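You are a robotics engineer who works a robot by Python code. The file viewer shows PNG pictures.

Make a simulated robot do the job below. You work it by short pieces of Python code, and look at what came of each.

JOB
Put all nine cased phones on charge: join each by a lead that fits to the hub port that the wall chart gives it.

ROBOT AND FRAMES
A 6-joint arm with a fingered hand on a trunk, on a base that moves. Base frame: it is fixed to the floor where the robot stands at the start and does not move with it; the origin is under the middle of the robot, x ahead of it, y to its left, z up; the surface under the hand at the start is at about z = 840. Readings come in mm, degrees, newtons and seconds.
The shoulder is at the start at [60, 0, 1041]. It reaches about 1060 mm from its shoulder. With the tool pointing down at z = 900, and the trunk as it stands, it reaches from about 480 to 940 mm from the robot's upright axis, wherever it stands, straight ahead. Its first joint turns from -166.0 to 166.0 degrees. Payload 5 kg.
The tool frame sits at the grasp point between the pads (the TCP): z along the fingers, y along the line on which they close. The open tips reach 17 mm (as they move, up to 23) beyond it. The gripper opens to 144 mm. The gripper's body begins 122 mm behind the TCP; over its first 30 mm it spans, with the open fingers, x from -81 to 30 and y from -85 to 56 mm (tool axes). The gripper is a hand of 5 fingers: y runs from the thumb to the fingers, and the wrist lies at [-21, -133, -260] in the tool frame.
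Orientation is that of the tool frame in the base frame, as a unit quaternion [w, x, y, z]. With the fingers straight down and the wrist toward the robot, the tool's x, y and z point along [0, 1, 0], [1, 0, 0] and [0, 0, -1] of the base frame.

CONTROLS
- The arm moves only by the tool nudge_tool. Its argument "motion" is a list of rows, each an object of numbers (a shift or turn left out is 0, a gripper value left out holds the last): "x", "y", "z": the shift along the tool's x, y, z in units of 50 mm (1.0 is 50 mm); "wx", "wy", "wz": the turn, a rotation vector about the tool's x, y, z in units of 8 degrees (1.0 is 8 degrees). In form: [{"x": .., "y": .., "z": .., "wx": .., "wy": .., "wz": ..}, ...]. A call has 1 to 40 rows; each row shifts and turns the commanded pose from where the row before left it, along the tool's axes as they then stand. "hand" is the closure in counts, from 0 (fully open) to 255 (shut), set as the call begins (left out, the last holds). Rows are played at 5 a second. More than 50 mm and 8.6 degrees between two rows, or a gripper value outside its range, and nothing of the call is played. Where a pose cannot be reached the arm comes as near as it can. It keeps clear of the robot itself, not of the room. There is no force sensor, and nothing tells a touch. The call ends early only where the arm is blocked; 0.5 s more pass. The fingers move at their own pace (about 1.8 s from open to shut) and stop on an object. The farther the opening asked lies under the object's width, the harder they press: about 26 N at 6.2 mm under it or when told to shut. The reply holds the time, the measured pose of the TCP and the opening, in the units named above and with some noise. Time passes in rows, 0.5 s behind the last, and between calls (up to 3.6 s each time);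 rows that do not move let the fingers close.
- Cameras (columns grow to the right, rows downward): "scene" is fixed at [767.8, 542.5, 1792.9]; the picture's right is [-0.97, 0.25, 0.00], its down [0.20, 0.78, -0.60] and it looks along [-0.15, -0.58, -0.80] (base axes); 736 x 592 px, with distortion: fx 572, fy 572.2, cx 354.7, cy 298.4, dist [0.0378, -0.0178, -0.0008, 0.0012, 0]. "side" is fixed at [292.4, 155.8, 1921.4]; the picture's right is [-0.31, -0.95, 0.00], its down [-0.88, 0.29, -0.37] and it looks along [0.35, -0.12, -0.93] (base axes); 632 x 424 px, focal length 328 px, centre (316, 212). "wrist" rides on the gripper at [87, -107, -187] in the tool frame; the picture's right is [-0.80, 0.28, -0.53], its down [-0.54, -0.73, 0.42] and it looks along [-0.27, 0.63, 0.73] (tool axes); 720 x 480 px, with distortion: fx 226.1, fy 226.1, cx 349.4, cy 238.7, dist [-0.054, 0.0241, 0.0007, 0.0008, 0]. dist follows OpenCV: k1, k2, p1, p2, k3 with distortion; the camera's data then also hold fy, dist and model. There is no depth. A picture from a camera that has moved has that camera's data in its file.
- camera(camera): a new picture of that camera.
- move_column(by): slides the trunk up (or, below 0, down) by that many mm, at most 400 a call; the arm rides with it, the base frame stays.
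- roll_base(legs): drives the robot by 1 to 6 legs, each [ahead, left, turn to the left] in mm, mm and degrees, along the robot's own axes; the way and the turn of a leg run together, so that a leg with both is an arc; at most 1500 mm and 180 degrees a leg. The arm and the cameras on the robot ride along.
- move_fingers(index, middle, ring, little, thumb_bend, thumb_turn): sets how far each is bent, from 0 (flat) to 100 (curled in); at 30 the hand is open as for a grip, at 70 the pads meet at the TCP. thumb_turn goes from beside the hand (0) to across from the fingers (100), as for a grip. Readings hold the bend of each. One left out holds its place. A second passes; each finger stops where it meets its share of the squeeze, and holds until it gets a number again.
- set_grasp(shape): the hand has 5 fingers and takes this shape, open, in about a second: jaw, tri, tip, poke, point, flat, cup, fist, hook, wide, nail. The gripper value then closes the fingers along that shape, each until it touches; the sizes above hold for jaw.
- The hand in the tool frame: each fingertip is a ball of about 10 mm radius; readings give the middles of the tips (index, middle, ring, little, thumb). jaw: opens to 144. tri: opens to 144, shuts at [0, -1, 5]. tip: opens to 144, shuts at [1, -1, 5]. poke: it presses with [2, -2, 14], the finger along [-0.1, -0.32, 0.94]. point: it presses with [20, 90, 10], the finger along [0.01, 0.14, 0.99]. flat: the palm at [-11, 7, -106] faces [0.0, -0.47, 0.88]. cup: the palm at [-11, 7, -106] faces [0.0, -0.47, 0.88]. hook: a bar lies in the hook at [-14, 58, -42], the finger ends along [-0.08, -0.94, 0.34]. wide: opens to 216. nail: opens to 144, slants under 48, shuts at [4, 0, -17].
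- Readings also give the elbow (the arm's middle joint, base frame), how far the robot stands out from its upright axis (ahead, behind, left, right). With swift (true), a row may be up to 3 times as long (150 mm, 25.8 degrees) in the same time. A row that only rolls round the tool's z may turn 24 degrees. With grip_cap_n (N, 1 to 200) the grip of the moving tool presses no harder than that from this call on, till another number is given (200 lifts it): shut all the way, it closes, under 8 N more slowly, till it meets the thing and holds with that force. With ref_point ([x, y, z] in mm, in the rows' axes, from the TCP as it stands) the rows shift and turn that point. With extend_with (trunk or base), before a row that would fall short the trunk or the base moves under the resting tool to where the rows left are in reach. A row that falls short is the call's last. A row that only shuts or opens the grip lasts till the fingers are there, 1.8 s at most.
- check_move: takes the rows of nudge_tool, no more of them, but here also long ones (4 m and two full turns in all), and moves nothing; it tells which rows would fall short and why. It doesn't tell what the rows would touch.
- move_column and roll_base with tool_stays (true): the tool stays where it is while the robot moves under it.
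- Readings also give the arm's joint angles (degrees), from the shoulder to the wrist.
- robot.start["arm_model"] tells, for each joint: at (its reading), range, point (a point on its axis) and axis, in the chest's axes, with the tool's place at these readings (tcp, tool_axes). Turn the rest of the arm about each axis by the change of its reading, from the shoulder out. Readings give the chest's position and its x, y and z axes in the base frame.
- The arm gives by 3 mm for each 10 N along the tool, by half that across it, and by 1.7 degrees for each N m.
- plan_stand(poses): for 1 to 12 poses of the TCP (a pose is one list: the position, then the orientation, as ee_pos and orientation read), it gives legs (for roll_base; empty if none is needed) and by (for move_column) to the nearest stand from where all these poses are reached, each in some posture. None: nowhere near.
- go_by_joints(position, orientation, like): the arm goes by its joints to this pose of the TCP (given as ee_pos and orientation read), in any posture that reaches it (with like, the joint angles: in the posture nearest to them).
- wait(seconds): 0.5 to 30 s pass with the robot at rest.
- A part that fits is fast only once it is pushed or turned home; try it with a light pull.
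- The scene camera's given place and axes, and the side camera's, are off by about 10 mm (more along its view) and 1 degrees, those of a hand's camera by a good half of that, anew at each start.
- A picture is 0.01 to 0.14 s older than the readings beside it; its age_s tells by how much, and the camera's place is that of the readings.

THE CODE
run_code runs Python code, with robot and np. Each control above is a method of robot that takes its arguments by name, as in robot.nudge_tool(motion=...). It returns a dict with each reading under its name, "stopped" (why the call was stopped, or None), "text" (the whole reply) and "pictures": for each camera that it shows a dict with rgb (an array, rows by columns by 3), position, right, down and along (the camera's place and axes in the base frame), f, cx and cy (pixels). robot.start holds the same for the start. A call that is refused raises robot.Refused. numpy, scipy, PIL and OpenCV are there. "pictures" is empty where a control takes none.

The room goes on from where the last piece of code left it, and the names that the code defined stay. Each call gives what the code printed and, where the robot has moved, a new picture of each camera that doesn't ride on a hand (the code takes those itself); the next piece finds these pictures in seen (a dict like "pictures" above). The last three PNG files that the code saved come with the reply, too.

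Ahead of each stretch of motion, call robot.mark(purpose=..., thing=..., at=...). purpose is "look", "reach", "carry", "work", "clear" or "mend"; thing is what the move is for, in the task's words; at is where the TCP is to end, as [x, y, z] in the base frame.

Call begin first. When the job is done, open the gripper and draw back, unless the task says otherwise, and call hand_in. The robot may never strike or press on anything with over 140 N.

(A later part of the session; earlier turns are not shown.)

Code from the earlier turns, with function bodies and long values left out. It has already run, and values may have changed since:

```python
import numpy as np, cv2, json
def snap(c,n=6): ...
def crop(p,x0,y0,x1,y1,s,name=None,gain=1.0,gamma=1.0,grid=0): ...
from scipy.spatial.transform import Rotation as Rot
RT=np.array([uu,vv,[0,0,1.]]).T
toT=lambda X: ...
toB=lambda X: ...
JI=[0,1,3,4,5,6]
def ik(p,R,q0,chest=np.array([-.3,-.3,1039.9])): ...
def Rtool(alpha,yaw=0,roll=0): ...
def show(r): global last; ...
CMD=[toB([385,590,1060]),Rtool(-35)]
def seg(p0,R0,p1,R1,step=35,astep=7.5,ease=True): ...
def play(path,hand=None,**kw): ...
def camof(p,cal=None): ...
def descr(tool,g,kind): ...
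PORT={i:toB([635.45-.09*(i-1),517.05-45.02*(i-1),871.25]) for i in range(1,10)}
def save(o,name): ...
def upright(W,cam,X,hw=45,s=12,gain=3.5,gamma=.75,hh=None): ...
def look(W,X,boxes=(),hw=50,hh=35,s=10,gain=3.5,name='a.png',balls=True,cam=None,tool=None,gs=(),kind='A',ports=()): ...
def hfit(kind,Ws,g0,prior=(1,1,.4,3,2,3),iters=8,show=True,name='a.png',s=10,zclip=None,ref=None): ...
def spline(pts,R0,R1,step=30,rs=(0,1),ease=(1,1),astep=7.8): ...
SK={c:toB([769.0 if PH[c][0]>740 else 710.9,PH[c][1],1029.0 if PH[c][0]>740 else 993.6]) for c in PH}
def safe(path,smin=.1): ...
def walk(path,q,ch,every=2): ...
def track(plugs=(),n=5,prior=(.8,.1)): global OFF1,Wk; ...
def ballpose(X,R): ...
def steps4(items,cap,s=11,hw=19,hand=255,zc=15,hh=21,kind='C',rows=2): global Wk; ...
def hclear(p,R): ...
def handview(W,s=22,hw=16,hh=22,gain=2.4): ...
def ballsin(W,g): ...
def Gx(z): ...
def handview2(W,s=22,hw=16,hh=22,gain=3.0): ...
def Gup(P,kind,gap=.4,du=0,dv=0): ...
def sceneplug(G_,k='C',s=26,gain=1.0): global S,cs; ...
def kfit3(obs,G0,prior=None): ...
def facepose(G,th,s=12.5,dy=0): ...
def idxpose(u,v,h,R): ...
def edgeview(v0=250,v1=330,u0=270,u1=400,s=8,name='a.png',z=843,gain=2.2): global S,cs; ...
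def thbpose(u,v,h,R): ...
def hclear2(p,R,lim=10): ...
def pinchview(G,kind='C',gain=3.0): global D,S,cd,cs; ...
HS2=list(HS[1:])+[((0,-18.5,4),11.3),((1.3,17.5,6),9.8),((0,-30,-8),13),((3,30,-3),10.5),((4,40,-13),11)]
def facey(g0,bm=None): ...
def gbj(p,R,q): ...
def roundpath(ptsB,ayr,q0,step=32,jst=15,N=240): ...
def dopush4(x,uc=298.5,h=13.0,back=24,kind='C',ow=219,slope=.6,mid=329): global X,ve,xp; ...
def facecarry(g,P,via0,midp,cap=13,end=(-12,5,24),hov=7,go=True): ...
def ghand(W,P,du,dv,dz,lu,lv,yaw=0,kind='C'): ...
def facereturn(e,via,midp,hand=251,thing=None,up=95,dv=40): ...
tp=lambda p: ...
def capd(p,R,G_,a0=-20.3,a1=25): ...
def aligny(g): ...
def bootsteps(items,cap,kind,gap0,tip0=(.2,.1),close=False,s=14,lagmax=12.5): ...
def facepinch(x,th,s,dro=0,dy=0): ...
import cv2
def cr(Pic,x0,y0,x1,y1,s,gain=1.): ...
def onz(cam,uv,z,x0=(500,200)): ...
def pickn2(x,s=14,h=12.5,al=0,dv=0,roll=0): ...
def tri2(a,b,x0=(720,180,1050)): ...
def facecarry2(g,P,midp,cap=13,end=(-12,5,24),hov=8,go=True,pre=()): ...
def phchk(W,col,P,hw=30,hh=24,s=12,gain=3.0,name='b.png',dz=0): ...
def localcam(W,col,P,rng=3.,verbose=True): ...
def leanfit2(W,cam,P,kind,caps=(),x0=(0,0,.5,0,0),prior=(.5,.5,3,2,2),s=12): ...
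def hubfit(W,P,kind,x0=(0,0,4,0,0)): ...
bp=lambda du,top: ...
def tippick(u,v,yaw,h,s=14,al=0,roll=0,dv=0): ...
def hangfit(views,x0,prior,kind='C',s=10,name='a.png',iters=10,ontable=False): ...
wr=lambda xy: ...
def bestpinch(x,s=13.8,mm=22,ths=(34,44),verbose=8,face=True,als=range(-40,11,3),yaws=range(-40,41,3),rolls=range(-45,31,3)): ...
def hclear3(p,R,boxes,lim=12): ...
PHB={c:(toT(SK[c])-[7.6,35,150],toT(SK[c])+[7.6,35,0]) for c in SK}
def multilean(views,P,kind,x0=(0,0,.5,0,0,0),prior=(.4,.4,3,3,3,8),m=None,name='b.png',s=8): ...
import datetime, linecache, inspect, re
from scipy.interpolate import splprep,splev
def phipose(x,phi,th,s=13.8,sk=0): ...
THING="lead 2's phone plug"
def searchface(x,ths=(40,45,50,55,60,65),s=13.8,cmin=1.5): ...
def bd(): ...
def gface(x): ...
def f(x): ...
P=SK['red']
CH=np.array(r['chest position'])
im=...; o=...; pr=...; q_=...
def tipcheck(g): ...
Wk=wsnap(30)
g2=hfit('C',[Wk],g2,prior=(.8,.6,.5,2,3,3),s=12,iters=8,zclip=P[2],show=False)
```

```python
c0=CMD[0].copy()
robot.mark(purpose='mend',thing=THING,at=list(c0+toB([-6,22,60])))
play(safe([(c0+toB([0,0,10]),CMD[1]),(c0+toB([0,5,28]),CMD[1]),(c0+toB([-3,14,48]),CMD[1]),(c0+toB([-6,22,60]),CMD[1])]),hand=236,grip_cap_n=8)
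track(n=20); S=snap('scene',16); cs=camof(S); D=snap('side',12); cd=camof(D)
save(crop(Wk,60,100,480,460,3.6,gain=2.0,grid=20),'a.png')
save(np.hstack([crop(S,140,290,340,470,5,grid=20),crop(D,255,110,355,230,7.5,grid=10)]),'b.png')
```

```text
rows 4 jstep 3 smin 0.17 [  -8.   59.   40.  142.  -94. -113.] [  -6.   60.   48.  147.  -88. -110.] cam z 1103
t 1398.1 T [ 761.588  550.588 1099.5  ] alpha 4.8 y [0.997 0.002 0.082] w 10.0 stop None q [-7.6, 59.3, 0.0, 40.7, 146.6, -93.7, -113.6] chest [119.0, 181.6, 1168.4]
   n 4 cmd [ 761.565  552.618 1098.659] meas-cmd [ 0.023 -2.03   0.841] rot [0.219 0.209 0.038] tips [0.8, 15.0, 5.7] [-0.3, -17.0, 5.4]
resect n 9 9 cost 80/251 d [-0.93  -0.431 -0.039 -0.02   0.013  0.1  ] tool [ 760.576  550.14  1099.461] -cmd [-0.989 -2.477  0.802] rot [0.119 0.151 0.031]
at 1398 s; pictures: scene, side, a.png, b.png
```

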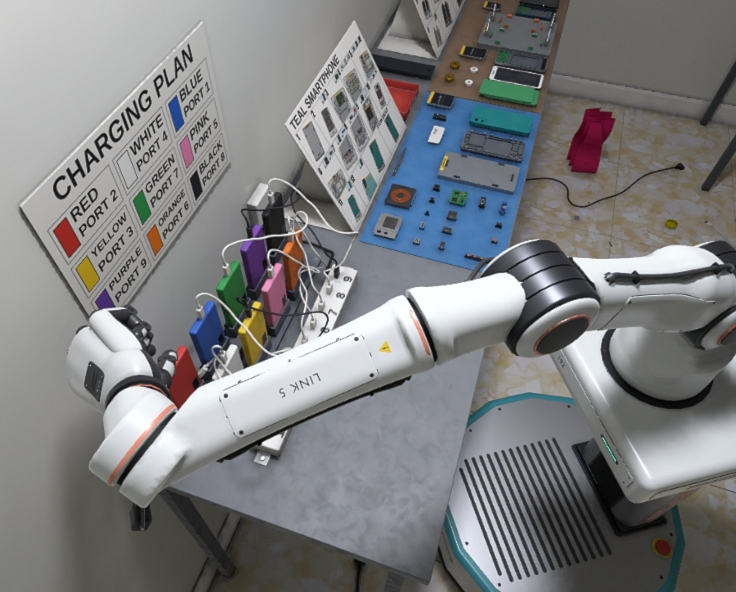

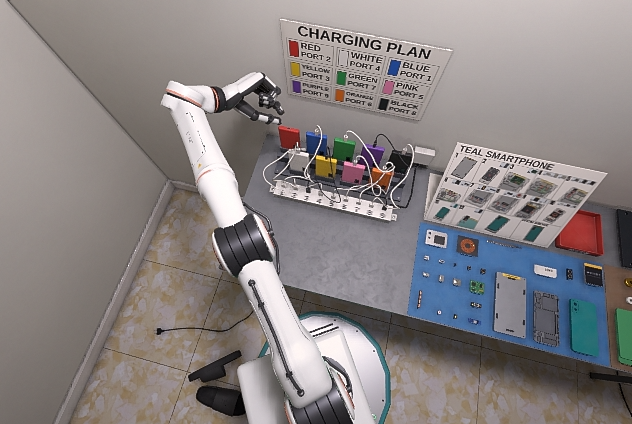

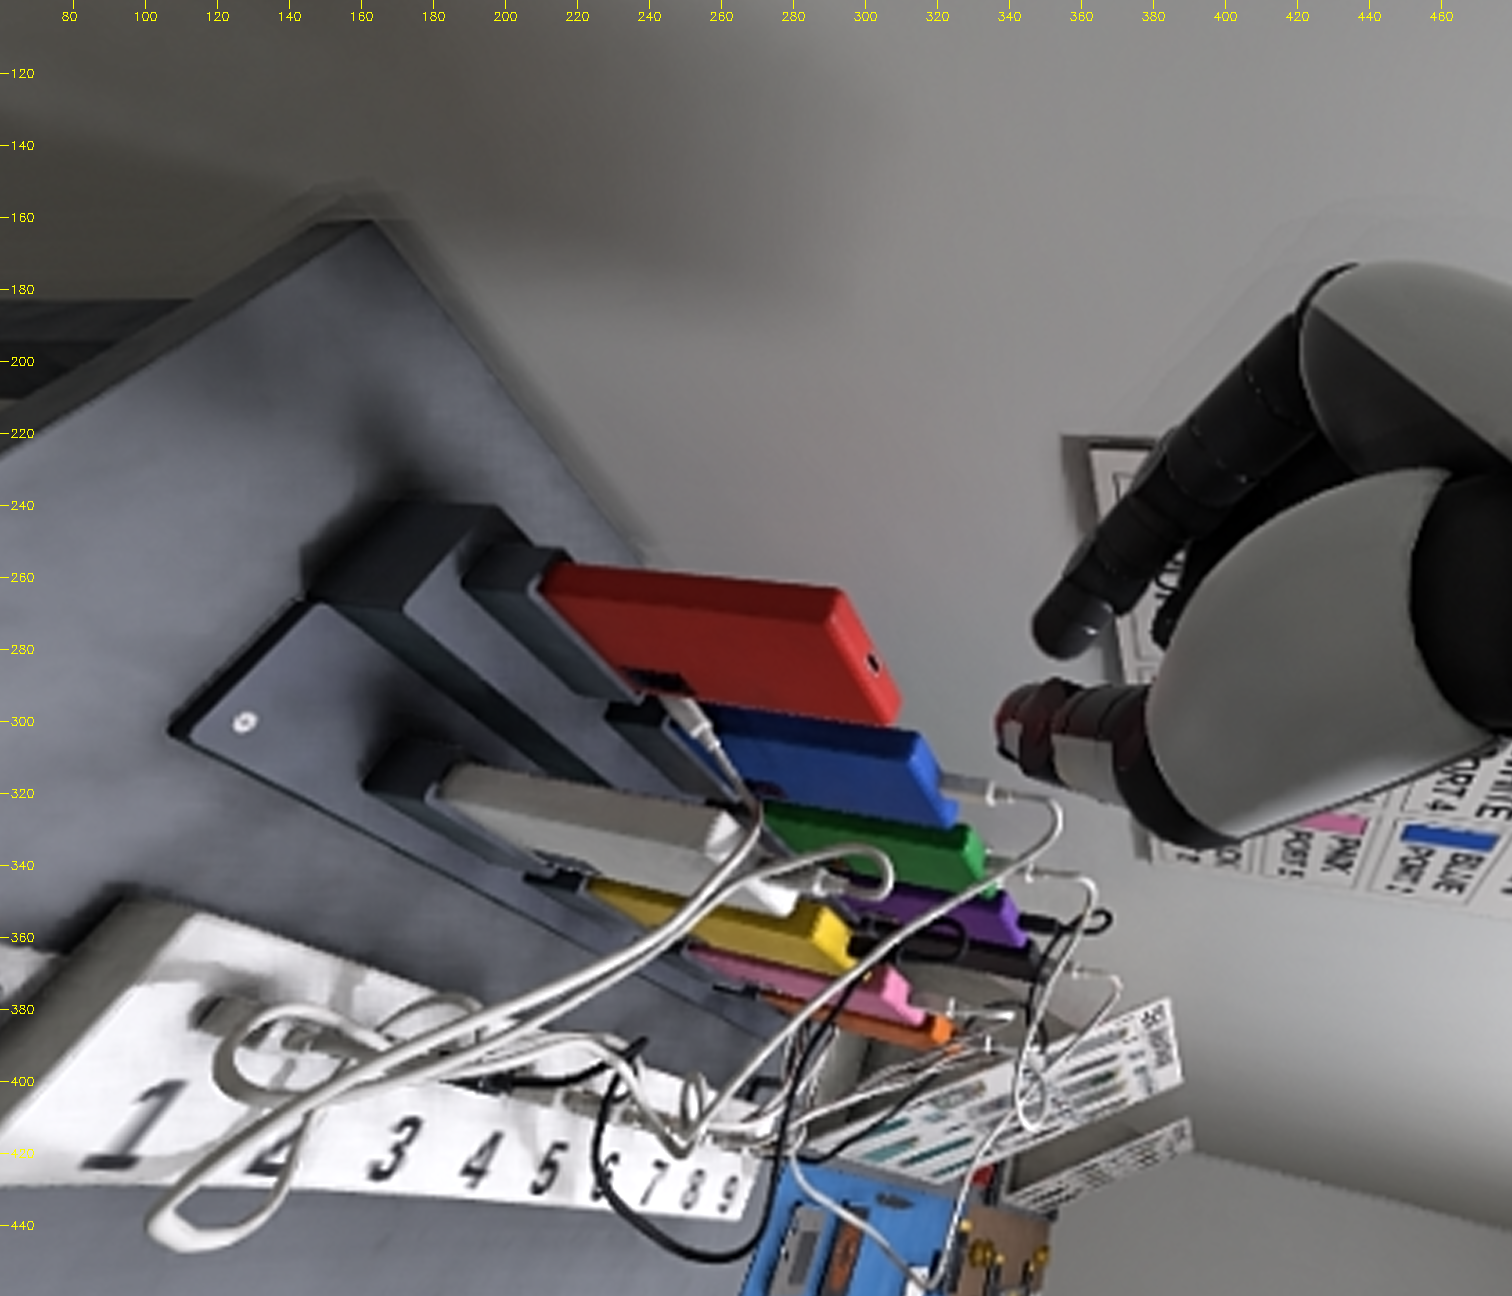

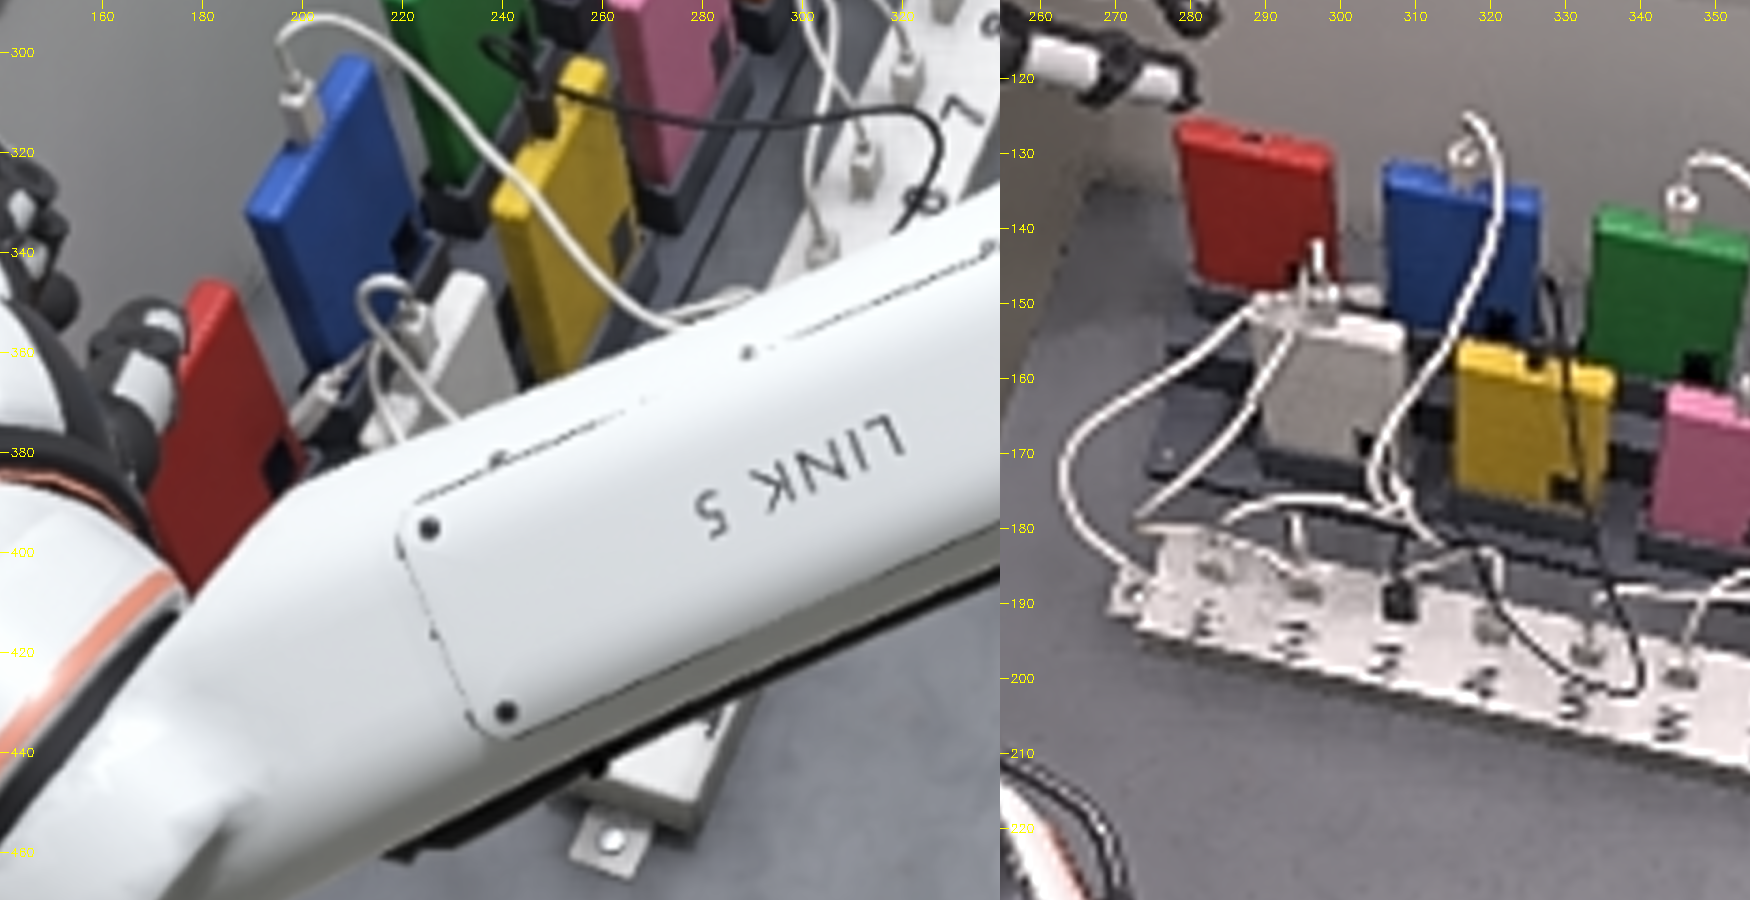

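```python
def match(c1,p1,c2,p2,t0=120,t1=450,lab=''):
    tck,_=splprep(np.array(p2,float).T,s=0,k=min(3,len(p2)-1)); dense=np.array(splev(np.linspace(0,1,400),tck)).T; out=[]
    for w in p1:
        d=np.ravel(c1.ray(w)); d/=np.linalg.norm(d); ts=np.arange(t0,t1,1.); X=c1.pos+ts[:,None]*d
        dd=np.linalg.norm(c2.proj(X)[:,None]-dense[None],axis=2).min(1)
        loc=[i for i in range(1,len(ts)-1) if dd[i]<=dd[i-1] and dd[i]<dd[i+1] and dd[i]<2.5] or [dd.argmin()]
        print(lab,[(toT(X[i]).round().astype(int).tolist(),round(float(dd[i]),1)) for i in loc]); out.append([X[i] for i in loc])
    return out
cwv=lambda l:(np.array(l,float)+.5)/3.6+[60,100]-.5
csd=lambda l:(np.array(l,float)-[1000,0]+.5)/7.5+[255,110]-.5
csc=lambda l:(np.array(l,float)+.5)/5+[140,290]-.5
L2w=[(680,708),(706,738),(735,772),(757,810),(750,840),(715,880),(650,935),(550,992),(450,1040),(350,1082),(270,1125),(200,1180),(155,1228),(190,1243),(250,1215),(290,1170)]
L2d=[(1375,297),(1345,295),(1300,295),(1260,300),(1220,330),(1170,365),(1110,400),(1070,440),(1063,480),(1080,520),(1110,550),(1145,580)]
o2=match(Wk['camr'],cwv(L2w),cd,csd(L2d),lab='2')
L3w=[(885,865),(850,848),(790,862),(730,895),(660,948),(560,1000),(470,1040),(380,1075),(300,1098),(250,1095),(222,1068)]
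L3d=[(1318,245),(1302,290),(1295,330),(1270,380),(1240,420),(1190,470),(1140,515)]
o3=match(Wk['camr'],cwv(L3w),cd,csd(L3d),lab='3')
o2s=match(Wk['camr'],cwv(L2w[:6]),cs,csc([(303,422),(330,383),(355,358),(372,352),(373,385),(385,415),(400,440)]),lab='2s')
```

```text
2 [([764, 480, 931], 0.0), ([764, 479, 930], 0.1)]
2 [([755, 476, 946], 0.0)]
2 [([745, 473, 963], 0.0)]
2 [([729, 481, 984], 0.1)]
2 [([713, 502, 999], 0.1)]
2 [([696, 515, 1002], 0.1)]
2 [([676, 530, 999], 0.1)]
2 [([657, 550, 995], 0.1)]
2 [([643, 565, 989], 0.1)]
2 [([633, 573, 979], 0.1)]
2 [([624, 574, 969], 0.1)]
2 [([614, 570, 958], 0.1), ([611, 548, 934], 1.5), ([610, 547, 933], 1.5), ([610, 545, 931], 1.5), ([610, 544, 930], 1.5), ([610, 543, 928], 1.5)]
2 [([604, 555, 939], 0.5), ([604, 553, 938], 0.5), ([604, 552, 936], 0.5), ([604, 550, 935], 0.6), ([602, 543, 927], 0.6), ([601, 537, 920], 0.5)]
2 [([605, 560, 955], 0.1), ([605, 558, 953], 0.0), ([604, 555, 950], 0.1), ([603, 552, 946], 0.2), ([603, 550, 945], 0.2), ([603, 548, 943], 0.2), ([603, 547, 941], 0.2), ([602, 545, 939], 0.2), ([602, 543, 938], 0.1), ([602, 542, 936], 0.1), ([601, 541, 935], 0.1), ([601, 537, 931], 0.2), ([600, 536, 930], 0.2)]
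2 [([612, 569, 973], 0.1)]
2 [([619, 572, 977], 0.0)]
3 [([719, 481, 1038], 0.0)]
3 [([721, 485, 1026], 0.0)]
3 [([712, 488, 1008], 0.0)]
3 [([699, 489, 993], 0.1)]
3 [([678, 497, 982], 0.1)]
3 [([658, 510, 968], 0.1)]
3 [([644, 522, 957], 0.1)]
3 [([633, 534, 948], 0.1)]
3 [([626, 543, 939], 0.1)]
3 [([624, 547, 930], 1.4)]
3 [([628, 550, 920], 1.7)]
2s [([765, 478, 929], 0.0)]
2s [([759, 465, 938], 0.0)]
2s [([746, 469, 961], 0.0)]
2s [([730, 478, 982], 0.1)]
2s [([713, 503, 1000], 0.1)]
2s [([697, 512, 1000], 2.6)]
at 1398 s; pictures: none, as the robot has not moved
```

```python
C2p=toB(np.array([(764,479,931),(755,476,946),(745,472,962),(729,480,983),(713,502,1000),(696,515,1002),(676,530,999),(657,550,995),(643,565,989),(633,573,979),(624,574,969),(614,570,958),(604,555,940)],float)) if False else np.array([toB(p_) for p_ in [(764,479,931),(755,476,946),(745,472,962),(729,480,983),(713,502,1000),(696,515,1002),(676,530,999),(657,550,995),(643,565,989),(633,573,979),(624,574,969),(614,570,958),(604,555,940)]])
C3p=np.array([toB(p_) for p_ in [(711,478,1025),(716,481,1042),(718,486,1030),(712,488,1012),(699,489,995),(678,497,982),(658,510,968),(644,522,957),(633,534,948)]])
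def dens(Pq,n=120):
    tck,_=splprep(Pq.T,s=0,k=2); return np.array(splev(np.linspace(0,1,n),tck)).T
C3d=dens(C3p); C2d=dens(C2p)
PHB['whiteplug']=(toT(SK['white'])-[3.5,6,0],toT(SK['white'])+[3.5,6,40])
Xg=toB([684,524,1000.3]); tg=toB([-.79,.6,-.11]); OFF1=np.array([-1.,-2.4,1.2])
def cordclr(p,R,Cd):
    Pp_=np.array([p+toB(OFF1)+R@np.array(h,float) for h,_ in HS2]); rr=np.array([r_ for _,r_ in HS2]); d_=np.linalg.norm(Pp_[:,None]-Cd[None],axis=2).min(1)-rr
    return int(d_.argmin())+1,round(float(d_.min()),1)
print(np.degrees(Rot.from_matrix(RT.T@CMD[1]@(RT.T@Rtool(0,0,0)).T).as_euler('ZXY')).round())
qn=np.array(last['joint angles'],float)
for al,yw,ro in [(44,-65,15),(42,-58,20),(40,-50,25),(35,-45,28),(30,-45,20),(20,-45,15),(10,-45,10),(10,-37,5),(0,-37,0),(0,-45,10),(-10,-37,5),(0,-25,5),(15,-25,10)]:
    e=ballpose(Xg,Rtool(al,yw,ro)); r_=roundpath([CMD[0],(CMD[0]+e[0])/2+[0,0,40],e[0]],[CMD[1],Rot.from_matrix(np.array([CMD[1],e[1]])).mean().as_matrix(),e[1]],qn,N=50)
    print((al,yw,ro),'skew %.0f'%np.degrees(np.arcsin(e[1][:,1]@tg)),'smin %.2f'%r_[1],r_[4][JI].round(),'s %.2f'%ik(*e,r_[4],CH)[2],hclear3(*e,PHB),cordclr(*e,C3d))
```

```text
[-90.   5. -47.]
(44, -65, 15) skew -28 smin 0.16 [ -9.  34. 104.  95. -57. -78.] s 0.31 {'white': (17, 11.5)} (16, 13.8)
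(42, -58, 20) skew -22 smin 0.16 [ -6.  30. 112.  75. -53. -63.] s 0.29 {} (16, 11.4)
(40, -50, 25) skew -14 smin 0.16 [ -2.  28. 119.  52. -52. -45.] s 0.30 {} (16, 9.1)
(35, -45, 28) skew -10 smin 0.16 [  4.  26. 123.  31. -49. -29.] s 0.30 {} (16, 7.8)
(30, -45, 20) skew -9 smin 0.16 [  6.  23. 118.  26. -30. -36.] s 0.20 {} (16, 9.1)
(20, -45, 15) skew -9 smin 0.06 [ 10.  23. 113.  -8. -13. -11.] s 0.09 {} (16, 9.9)
(10, -45, 10) skew -9 smin 0.05 [  14.   25.  106.  260.  -13. -277.] s 0.08 {} (16, 10.9)
(10, -37, 5) skew -0 smin 0.13 [  15.   27.   99.  238.  -23. -257.] s 0.15 {} (16, 10.8)
(0, -37, 0) skew 0 smin 0.16 [  17.   33.   89.  231.  -40. -236.] s 0.25 {} (16, 11.9)
(0, -45, 10) skew -9 smin 0.12 [  18.   28.  101.  256.  -27. -263.] s 0.16 {} (16, 10.7)
(-10, -37, 5) skew -0 smin 0.16 [  22.   36.   86.  247.  -50. -242.] s 0.28 {'red': (4, 9.8)} (16, 10.5)
(0, -25, 5) skew 12 smin 0.16 [  21.   35.   87.  245.  -49. -255.] s 0.28 {} (16, 9.0)
(15, -25, 10) skew 11 smin 0.08 [  18.   27.  103.  264.  -30. -291.] s 0.18 {} (16, 8.1)
at 1398 s; pictures: none, as the robot has not moved
```

```python
Wprev=Wk; Rg_=Rtool(35,-45,28); e=ballpose(Xg,Rg_); ea=(e[0]-Rg_[:,2]*24,Rg_)
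r_=roundpath([CMD[0],toB([700,560,1098]),ea[0]],[CMD[1],Rtool(42,-66,16),Rg_],qn,N=80,step=22); path=r_[0]
print([(hclear3(*p_,PHB),cordclr(*p_,C3d),cordclr(*p_,C2d)) for p_ in path]); walk(path,qn,CH,0); safe(path)
robot.mark(purpose='mend',thing="lead 2's cord",at=list(e[0])); play(path+[path[-1]],hand=216,grip_cap_n=6)
track(n=14)
im,pr,sc=upright(Wk,Wk['camr'],Xg,hw=90,hh=70,s=6,gain=2.2); o=im.copy()
for q_ in pr(C2d[::3]): cv2.circle(o,(int(q_[0]),int(q_[1])),2,(255,0,0),-1)
for q_ in pr(C3d[::4]): cv2.circle(o,(int(q_[0]),int(q_[1])),2,(0,128,255),-1)
q_=pr(Xg[None])[0]; cv2.circle(o,(int(q_[0]),int(q_[1])),8,(0,255,0),1)
save(o,'a.png')
```

```text
[({}, (16, 77.7), (16, 96.2)), ({}, (16, 78.4), (16, 95.7)), ({}, (16, 79.9), (16, 94.7)), ({}, (16, 80.7), (16, 91.5)), ({}, (16, 78.3), (16, 83.9)), ({}, (16, 71.8), (16, 70.3)), ({}, (16, 65.3), (16, 55.5)), ({}, (16, 60.9), (16, 41.7)), ({}, (16, 53.4), (16, 29.5)), ({}, (16, 40.3), (16, 19.7)), ({}, (16, 27.6), (16, 15.2))]
  min {'slab': 165, 'leg': 233, 'slip': 1019, 'hub': 136, 'ph': 28, 'wall': 37, 'ph2': 56, 'cords': 46, 'base': 769, 'floor': 1008}
   rows 11 jstep 14 smin 0.22 [ -10.   21.   50.   34.  -88. -112.] [  2.  54. 125. 143. -44. -31.] cam z 1062
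t 1400.8 T [ 665.886  528.239 1021.6  ] alpha 43.3 y [0.622 0.627 0.47 ] w 20.9 stop None q [2.3, 21.8, 0.0, 125.6, 33.0, -48.4, -30.7] chest [117.1, 181.3, 1169.9]
   n 12 cmd [ 666.423  530.258 1020.805] meas-cmd [-0.538 -2.019  0.795] rot [-0.093 -0.101  0.167] tips [1.2, 19.9, 6.2] [0.6, -22.7, 3.9]
Traceback (most recent call last):
  File "code854", line 5, in <module>
    track(n=14)
    ~~~~~^^^^^^
  File "code347", line 3, in track
    Wk=wsnap(n); resect(Wk,plugs=plugs,prior=prior); OFF1=toT(Wk['tool'][0]-CMD[0]); return Wk
                 ~~~~~~^^^^^^^^^^^^^^^^^^^^^^^^^^^^
  File "code47", line 10, in resect
    uv,s=match(L,W,cam)
         ~~~~~^^^^^^^^^
TypeError: match() missing 1 required positional argument: 'p2'
at 1401 s; pictures: scene, side
```

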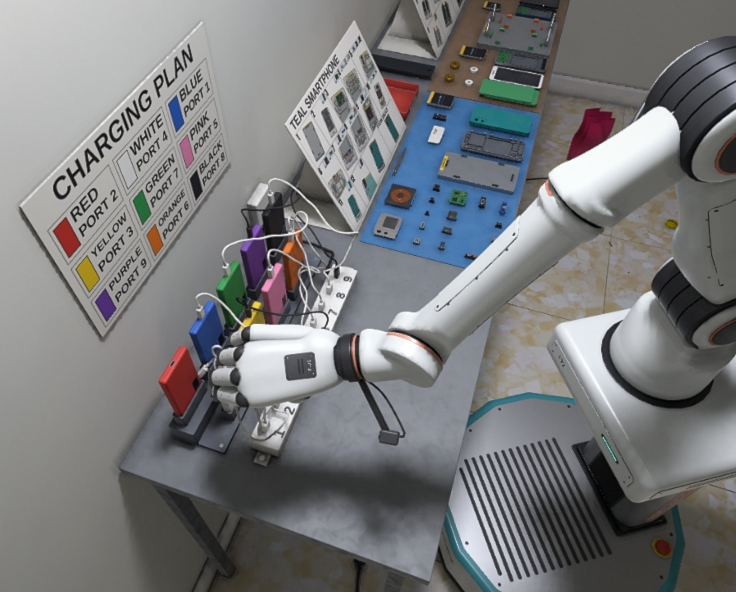

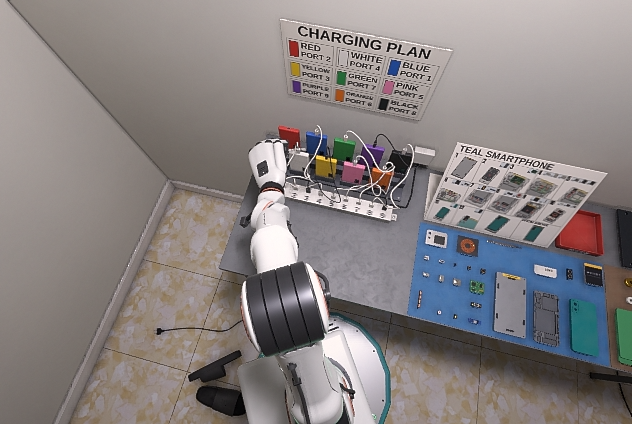

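```python
import ast
epimatch=match
ks=sorted([k for k in linecache.cache if re.match(r'^code\d+$',k)],key=lambda k:int(k[4:]))
defs={}
for k in ks:
    if int(k[4:])>=820: break
    try: tr=ast.parse(''.join(linecache.cache[k][2]))
    except Exception: continue
    for n_ in tr.body:
        if isinstance(n_,ast.FunctionDef): defs[n_.name]=(k,n_)
chg=[(n_,k) for n_,(k,_) in defs.items() if not (callable(globals().get(n_)) and getattr(getattr(globals()[n_],'__code__',None),'co_filename',None)==k)]
print(chg)
k,n_=defs['match']; exec(compile(ast.Module([n_],[]),k,'exec'),globals()); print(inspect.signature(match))
track(n=14)
im,pr,sc=upright(Wk,Wk['camr'],Xg,hw=90,hh=70,s=6,gain=2.2); o=im.copy()
for q_ in pr(C2d[::3]): cv2.circle(o,(int(q_[0]),int(q_[1])),2,(255,0,0),-1)
for q_ in pr(C3d[::4]): cv2.circle(o,(int(q_[0]),int(q_[1])),2,(0,128,255),-1)
q_=pr(Xg[None])[0]; cv2.circle(o,(int(q_[0]),int(q_[1])),8,(0,255,0),1)
save(o,'a.png')
```

```text
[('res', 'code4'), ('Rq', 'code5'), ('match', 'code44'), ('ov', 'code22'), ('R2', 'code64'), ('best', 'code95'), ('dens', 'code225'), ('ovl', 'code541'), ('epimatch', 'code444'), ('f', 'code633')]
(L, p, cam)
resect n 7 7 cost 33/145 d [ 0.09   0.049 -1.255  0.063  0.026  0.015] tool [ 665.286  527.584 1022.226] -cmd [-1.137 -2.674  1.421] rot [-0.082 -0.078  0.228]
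at 1401 s; pictures: a.png
```

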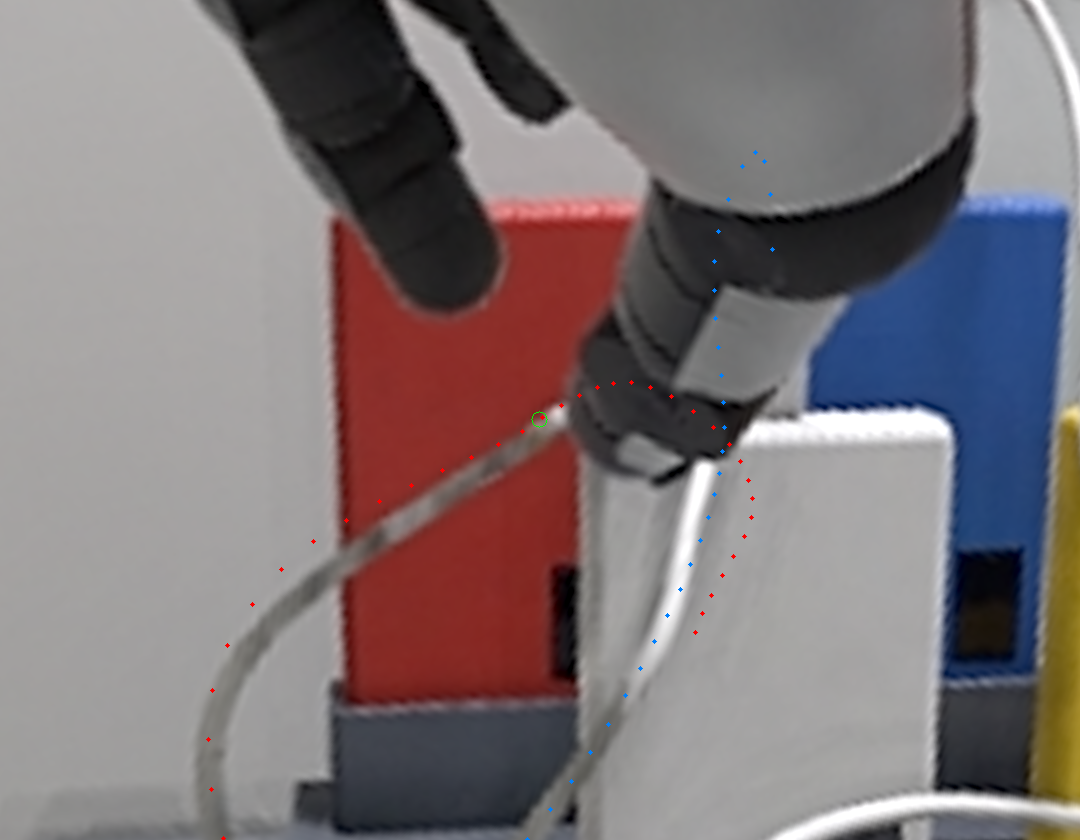

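```python
pl2=np.array([(575,400),(562,412),(530,440),(490,467),(440,498),(390,530),(340,565),(295,600),(255,645),(225,695),(210,750)],float)
tck,_=splprep(pl2.T,s=0); dn=np.array(splev(np.linspace(0,1,500),tck)).T; c1=Wprev['camr']; o_=[]
for w in cwv([(715,880),(683,910),(650,935),(600,965),(550,992),(450,1040)]):
    d=np.ravel(c1.ray(w)); d/=np.linalg.norm(d); ts=np.arange(150,330,.25); X=c1.pos+ts[:,None]*d
    dd=np.linalg.norm(pr(X)[:,None]-dn[None],axis=2).min(1); i=dd.argmin(); o_.append(X[i]); print(toT(X[i]).round(1),round(dd[i],1))
Xg=o_[1].copy(); tg=o_[2]-o_[0]; tg/=np.linalg.norm(tg); print(toT(tg))
e=ballpose(Xg+Rg_[:,2]*1.0,Rg_); print(hclear3(*e,PHB),cordclr(*e,C3d))
path=seg(CMD[0],CMD[1],e[0],e[1],step=9)
robot.mark(purpose='mend',thing="lead 2's cord",at=list(e[0])); play(safe(path+[path[-1]]),hand=220)
track(n=12)
ft=np.array(Wk['read']['fingertips']); print('cord in tool',Wk['tool'][1].T@(Xg-Wk['tool'][0]),ft[0],ft[4])
look(Wk,Xg,hw=45,hh=36,s=10,gain=2.4,tool=Wk['tool'],cam=Wk['camr'],name='a.png')
```

```text
[ 696.   515.8 1002.1] 7.9
[ 685.3  521.4 1000. ] 0.2
[676.5 527.5 997.8] 0.1
[665.9 537.5 994.8] 0.3
[657.1 546.6 991.9] 0.5
[643.2 561.6 985.8] 0.3
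[-0.843  0.505 -0.188]
{} (16, 5.0)
   rows 5 jstep 1 smin 0.29 [  3.  23. 122.  31. -50. -30.] [  4.  26. 125.  33. -49. -28.] cam z 1043
t 1402.1 T [ 684.083  522.381 1003.6  ] alpha 43.1 y [0.624 0.625 0.469] w 19.8 stop None q [4.1, 25.7, 0.0, 122.9, 30.4, -49.5, -28.5] chest [117.1, 181.2, 1169.9]
   n 5 cmd [ 684.837  524.557 1002.236] meas-cmd [-0.755 -2.175  1.364] rot [-0.015 -0.009  0.017] tips [0.9, 18.8, 6.6] [-0.2, -20.6, 4.4]
resect n 6 7 cost 45/124 d [ 0.574 -0.809  0.659  0.025 -0.09   0.04 ] tool [ 683.933  522.13  1004.069] -cmd [-0.905 -2.426  1.833] rot [-0.063 -0.025  0.177]
cord in tool [ 0.911 -1.496  3.972] [ 0.9 18.8  6.6] [ -0.2 -20.6   4.4]
at 1402 s; pictures: scene, side, a.png
```

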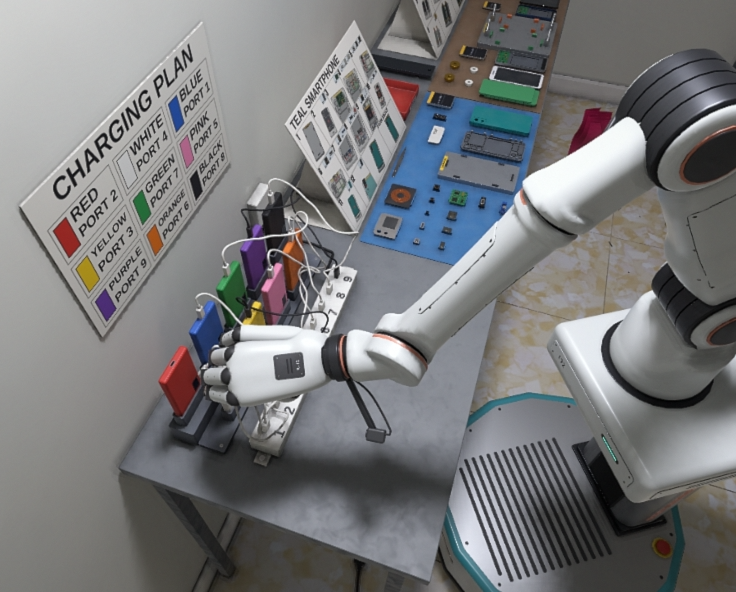

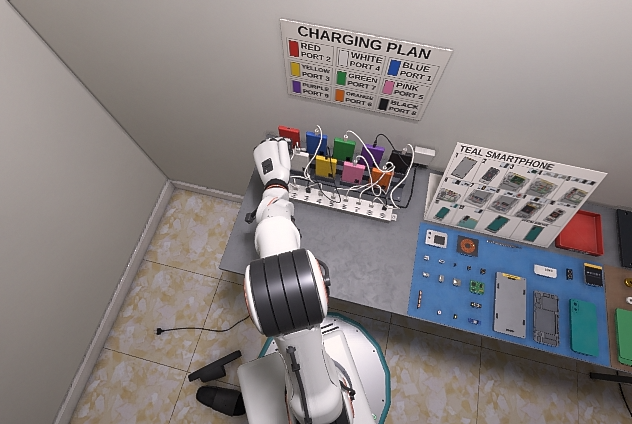

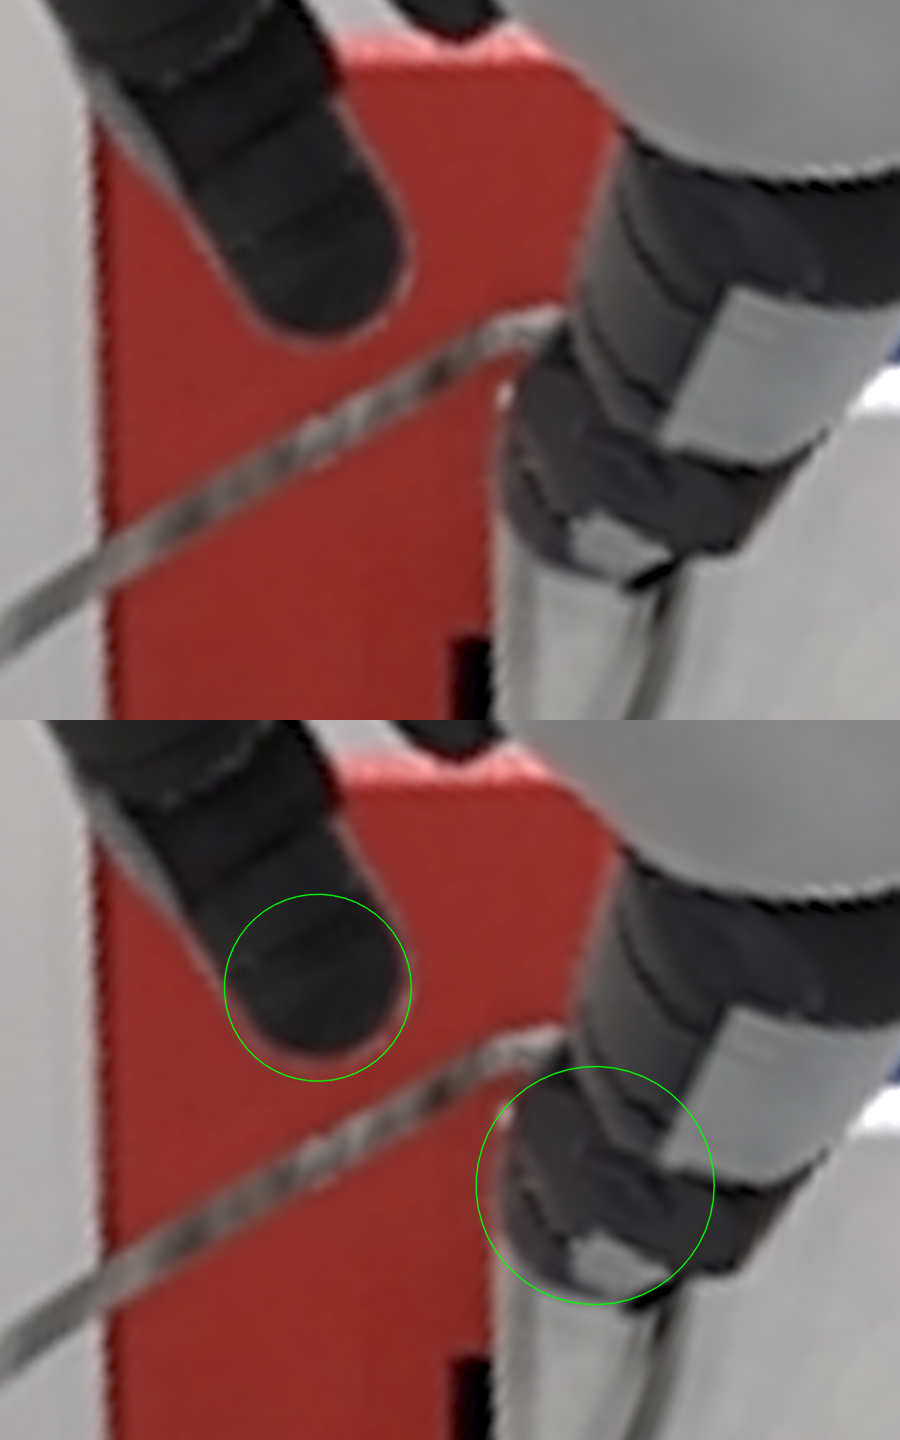

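```python
c0,Rc=CMD[0].copy(),CMD[1].copy()
robot.mark(purpose='mend',thing="lead 2's cord",at=list(c0+toB([-2,28,85])))
play([(c0,Rc)]*5,hand=255,grip_cap_n=6); print('ball distance',bd())
path=spline([c0,c0+toB([1,6,25]),c0+toB([1,17,55]),c0+toB([-2,28,85])],Rc,Rc,step=16,ease=(1,1))
play(safe(path+[path[-1]]),hand=255,grip_cap_n=6); print('ball distance',bd())
track(n=10); S=snap('scene',10); cs=camof(S); D=snap('side',8); cd=camof(D)
im,pr,sc=upright(Wk,Wk['camr'],toB([715,520,1030]),hw=110,hh=105,s=4.5,gain=2.2); save(im,'a.png')
save(np.hstack([crop(S,140,290,340,470,5,grid=20),crop(D,255,110,355,230,7.5,grid=10)]),'b.png')
```

```text
t 1404.2 T [ 684.167  522.436 1003.5  ] alpha 43.2 y [0.622 0.627 0.468] w 0.0 stop None q [4.1, 25.8, 0.0, 122.9, 30.5, -49.5, -28.6] chest [117.2, 181.2, 1169.9]
   n 5 cmd [ 684.837  524.557 1002.236] meas-cmd [-0.671 -2.121  1.264] rot [-0.198 -0.081  0.125] tips [1.8, 9.7, 7.2] [0.1, -10.1, 6.9]
ball distance 19.9
   rows 9 jstep 2 smin 0.23 [  1.  17. 120.  31. -49. -43.] [  4.  26. 122.  39. -38. -29.] cam z 1050
t 1406.4 T [ 681.878  549.179 1088.9  ] alpha 43.3 y [0.623 0.626 0.469] w 0.0 stop None q [0.9, 16.5, 0.0, 120.1, 38.3, -37.2, -42.8] chest [117.1, 181.3, 1169.9]
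   n 9 cmd [ 682.837  552.557 1087.236] meas-cmd [-0.959 -3.378  1.664] rot [-0.175 -0.117  0.052] tips [1.8, 9.7, 7.2] [0.1, -10.1, 6.9]
ball distance 19.9
resect n 8 5 cost 25/164 d [ 0.251  0.036  0.576  0.05  -0.036  0.017] tool [ 682.011  550.243 1088.99 ] -cmd [-0.826 -2.314  1.754] rot [-0.118 -0.023  0.143]
Traceback (most recent call last):
  File "code857", line 7, in <module>
    im,pr,sc=upright(Wk,Wk['camr'],toB([715,520,1030]),hw=110,hh=105,s=4.5,gain=2.2); save(im,'a.png')
             ~~~~~~~^^^^^^^^^^^^^^^^^^^^^^^^^^^^^^^^^^^^^^^^^^^^^^^^^^^^^^^^^^^^^^^^
  File "code77", line 5, in upright
    P=X+ii[...,None]*rt+jj[...,None]*dn; uv=cam.proj(P.reshape(-1,3)).reshape(2*hh*s,2*hw*s,2).astype(np.float32)
                                            ~~~~~~~~~~~~~~~~~~~~~~~~~~~~~~~~~^^^^^^^^^^^^^^^^^
TypeError: 'float' object cannot be interpreted as an integer
at 1407 s; pictures: scene, side
```

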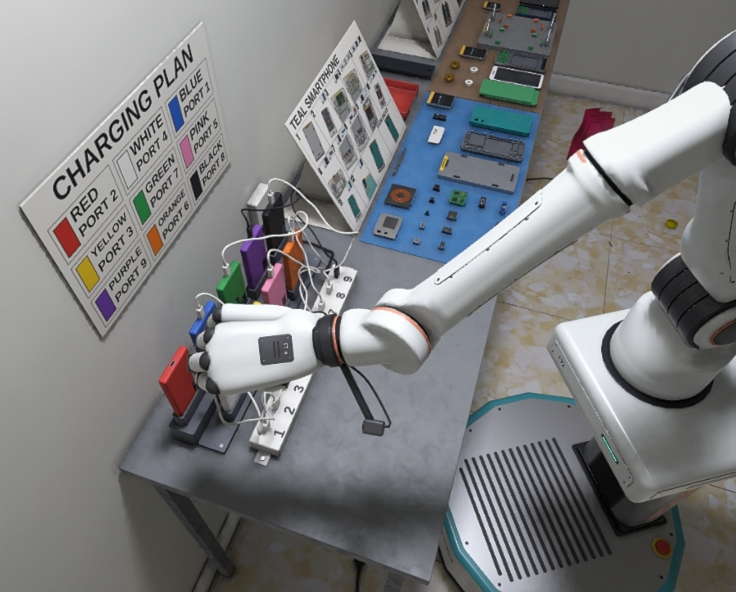

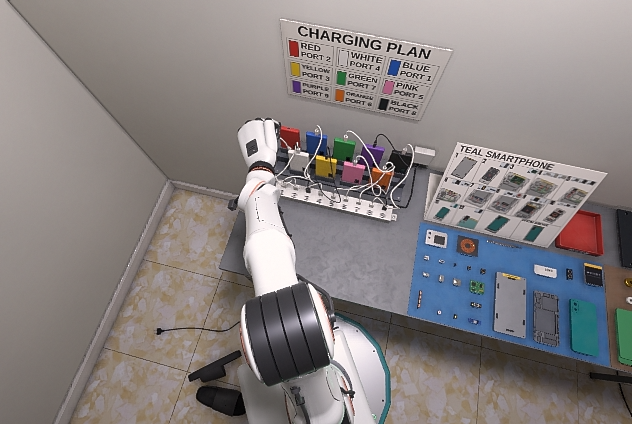

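```python
im,pr,sc=upright(Wk,Wk['camr'],toB([700,520,1000]),hw=120,hh=130,s=4,gain=2.2); save(im,'a.png')
save(np.hstack([crop(S,140,290,340,470,5,grid=20),crop(D,255,110,355,230,7.5,grid=10)]),'b.png')
```

```text
at 1407 s; pictures: a.png, b.png
```

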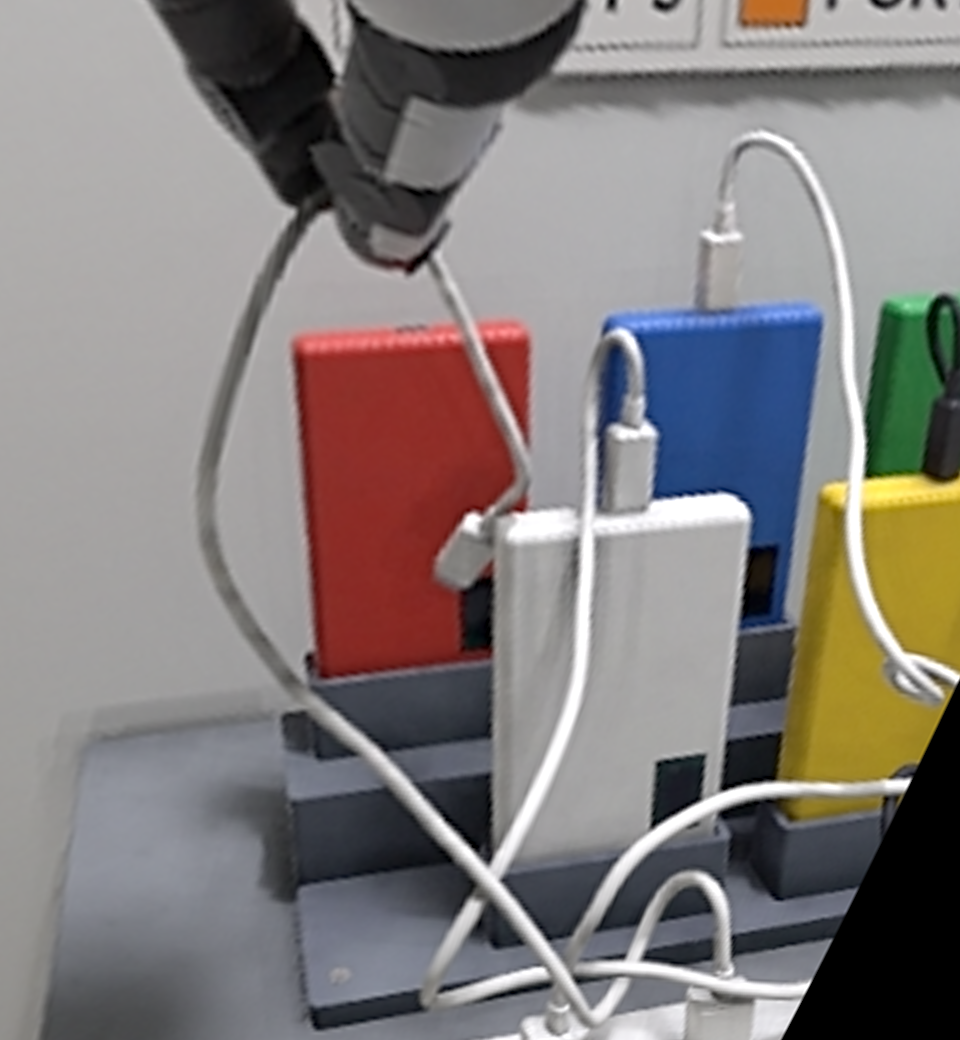

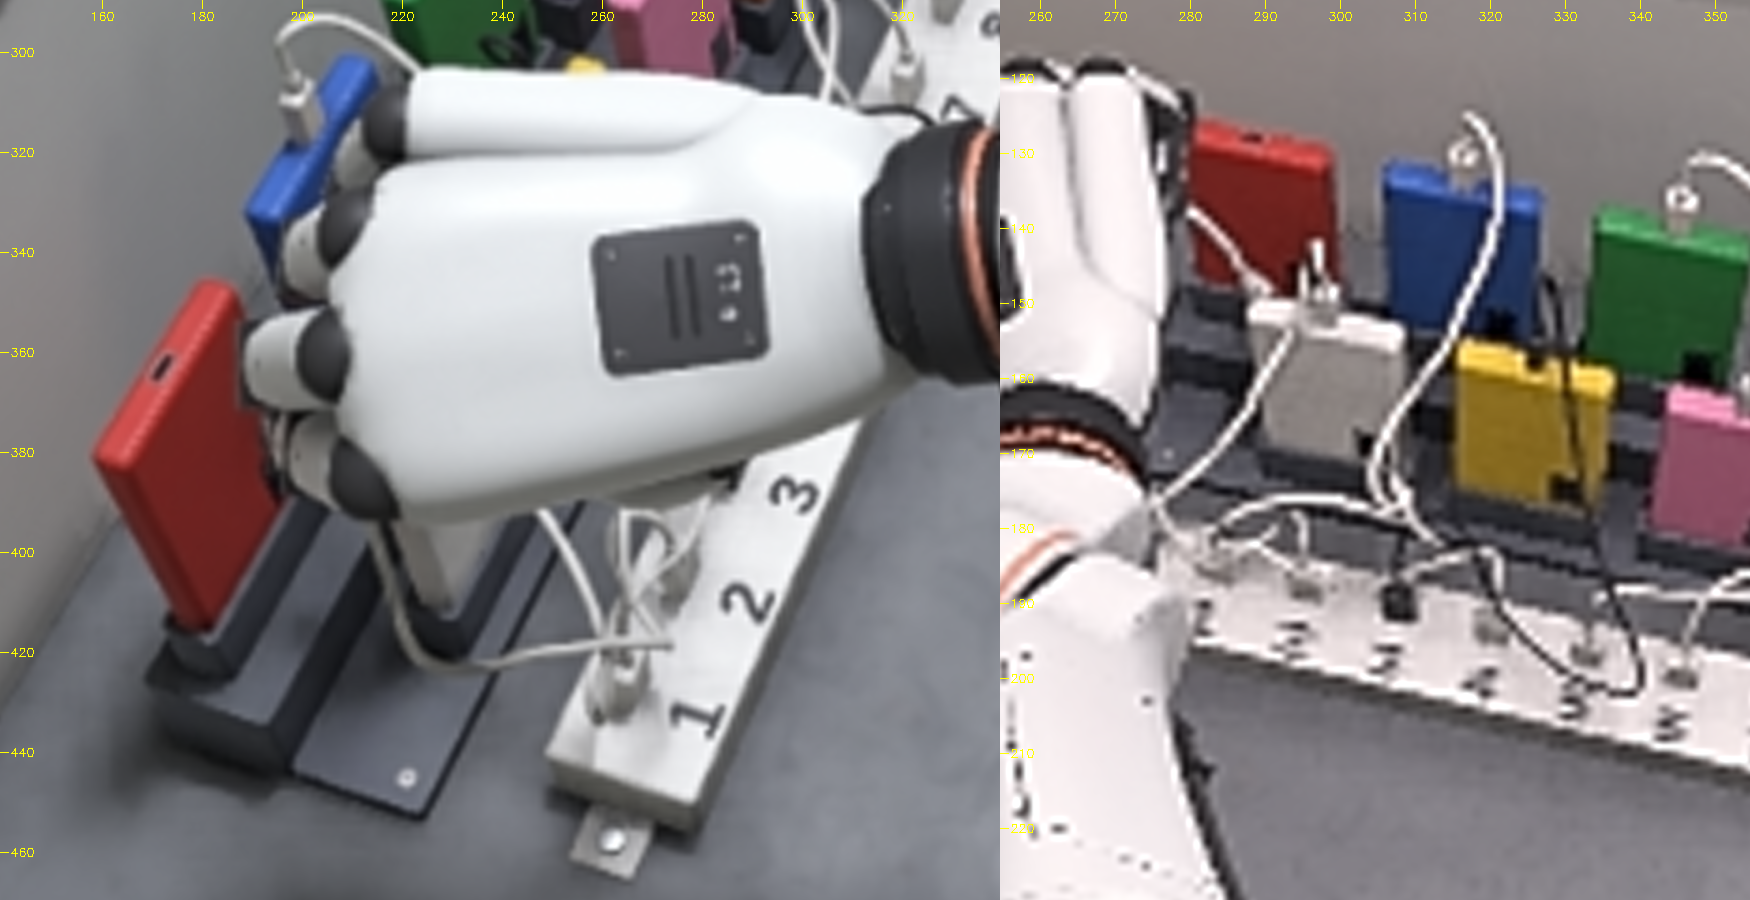

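```python
c0,Rc=CMD[0].copy(),CMD[1].copy(); qn=np.array(last['joint angles'],float)
pre=spline([c0,c0+toB([-2,22,10]),c0+toB([-18,46,18])],Rc,Rc,step=14,ease=(1,0)); q1=walk(pre,qn,CH,0); best=None
for Re,mid in [((-5,-25,0),(22,-30,26)),((-5,-25,0),(20,-35,30)),((-5,-20,2),(15,-25,25)),((-5,-30,5),(15,-35,30)),((-5,-25,0),(25,-20,25))]:
    r_=roundpath([pre[-1][0],toB([570,590,1095]),toB([425,470,1010])],[Rc,Rtool(*mid),Rtool(*Re)],q1,N=100,step=20); print(mid,len(r_[0]),round(r_[1],3),r_[2],r_[3],r_[4][JI].round())
    if r_[1]>.11 and -160<r_[4][4]<0 and r_[3][2]<144: best=r_; break
path=pre+best[0]; walk(path,qn,CH,0); safe(path)
print('max reach of cord',max(np.linalg.norm(p_-PORT[2]-[0,0,35]) for p_,_ in path))
robot.mark(purpose='mend',thing="lead 2's cord",at=list(path[-1][0])); play(path+[path[-1]]*3,hand=255,grip_cap_n=6)
track(n=10); S=snap('scene',10); cs=camof(S); D=snap('side',8); cd=camof(D)
im,pr,sc=upright(Wk,Wk['camr'],CMD[0]+[0,0,-70],hw=120,hh=110,s=4,gain=2.2); save(im,'a.png')
save(np.hstack([crop(S,240,350,460,560,4,grid=20),crop(D,220,160,360,300,6,grid=10)]),'b.png')
```

```text
min {'slab': 235, 'leg': 301, 'slip': 1048, 'hub': 206, 'ph': 87, 'wall': 146, 'ph2': 79, 'cords': 117, 'base': 844, 'floor': 1077}
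(22, -30, 26) 18 0.145 [  -5.   -1.  117. -113.  -45.  -53.] [ 20.  17. 133.  51. -25.  99.] [  20.    1.  133. -113.  -45.   99.]
  min {'slab': 155, 'leg': 229, 'slip': 983, 'hub': 197, 'ph': 87, 'wall': 146, 'ph2': 79, 'cords': 79, 'base': 717, 'floor': 1020}
   rows 23 jstep 14 smin 0.15 [  -5.   -1.  117. -113.  -45.  -52.] [ 20.  17. 133.  51. -25.  99.] cam z 1131
max reach of cord 241.11377945922914
t 1412.5 T [ 424.392  466.157 1010.9  ] alpha -4.6 y [0.417 0.909 0.003] w 0.0 stop None q [20.6, 0.6, 0.0, 132.8, -112.6, -46.4, 98.9] chest [116.6, 180.2, 1167.3]
   n 26 cmd [ 425.  470. 1010.] meas-cmd [-0.608 -3.843  0.9  ] rot [0.222 0.102 0.34 ] tips [1.8, 9.7, 7.2] [0.1, -10.1, 6.9]
resect n 20 5 cost 29/139 d [ 0.629 -0.307  0.25   0.008 -0.002  0.038] tool [ 424.98   466.051 1011.656] -cmd [-0.02  -3.949  1.656] rot [0.245 0.165 0.335]
at 1413 s; pictures: scene, side, a.png, b.png
```

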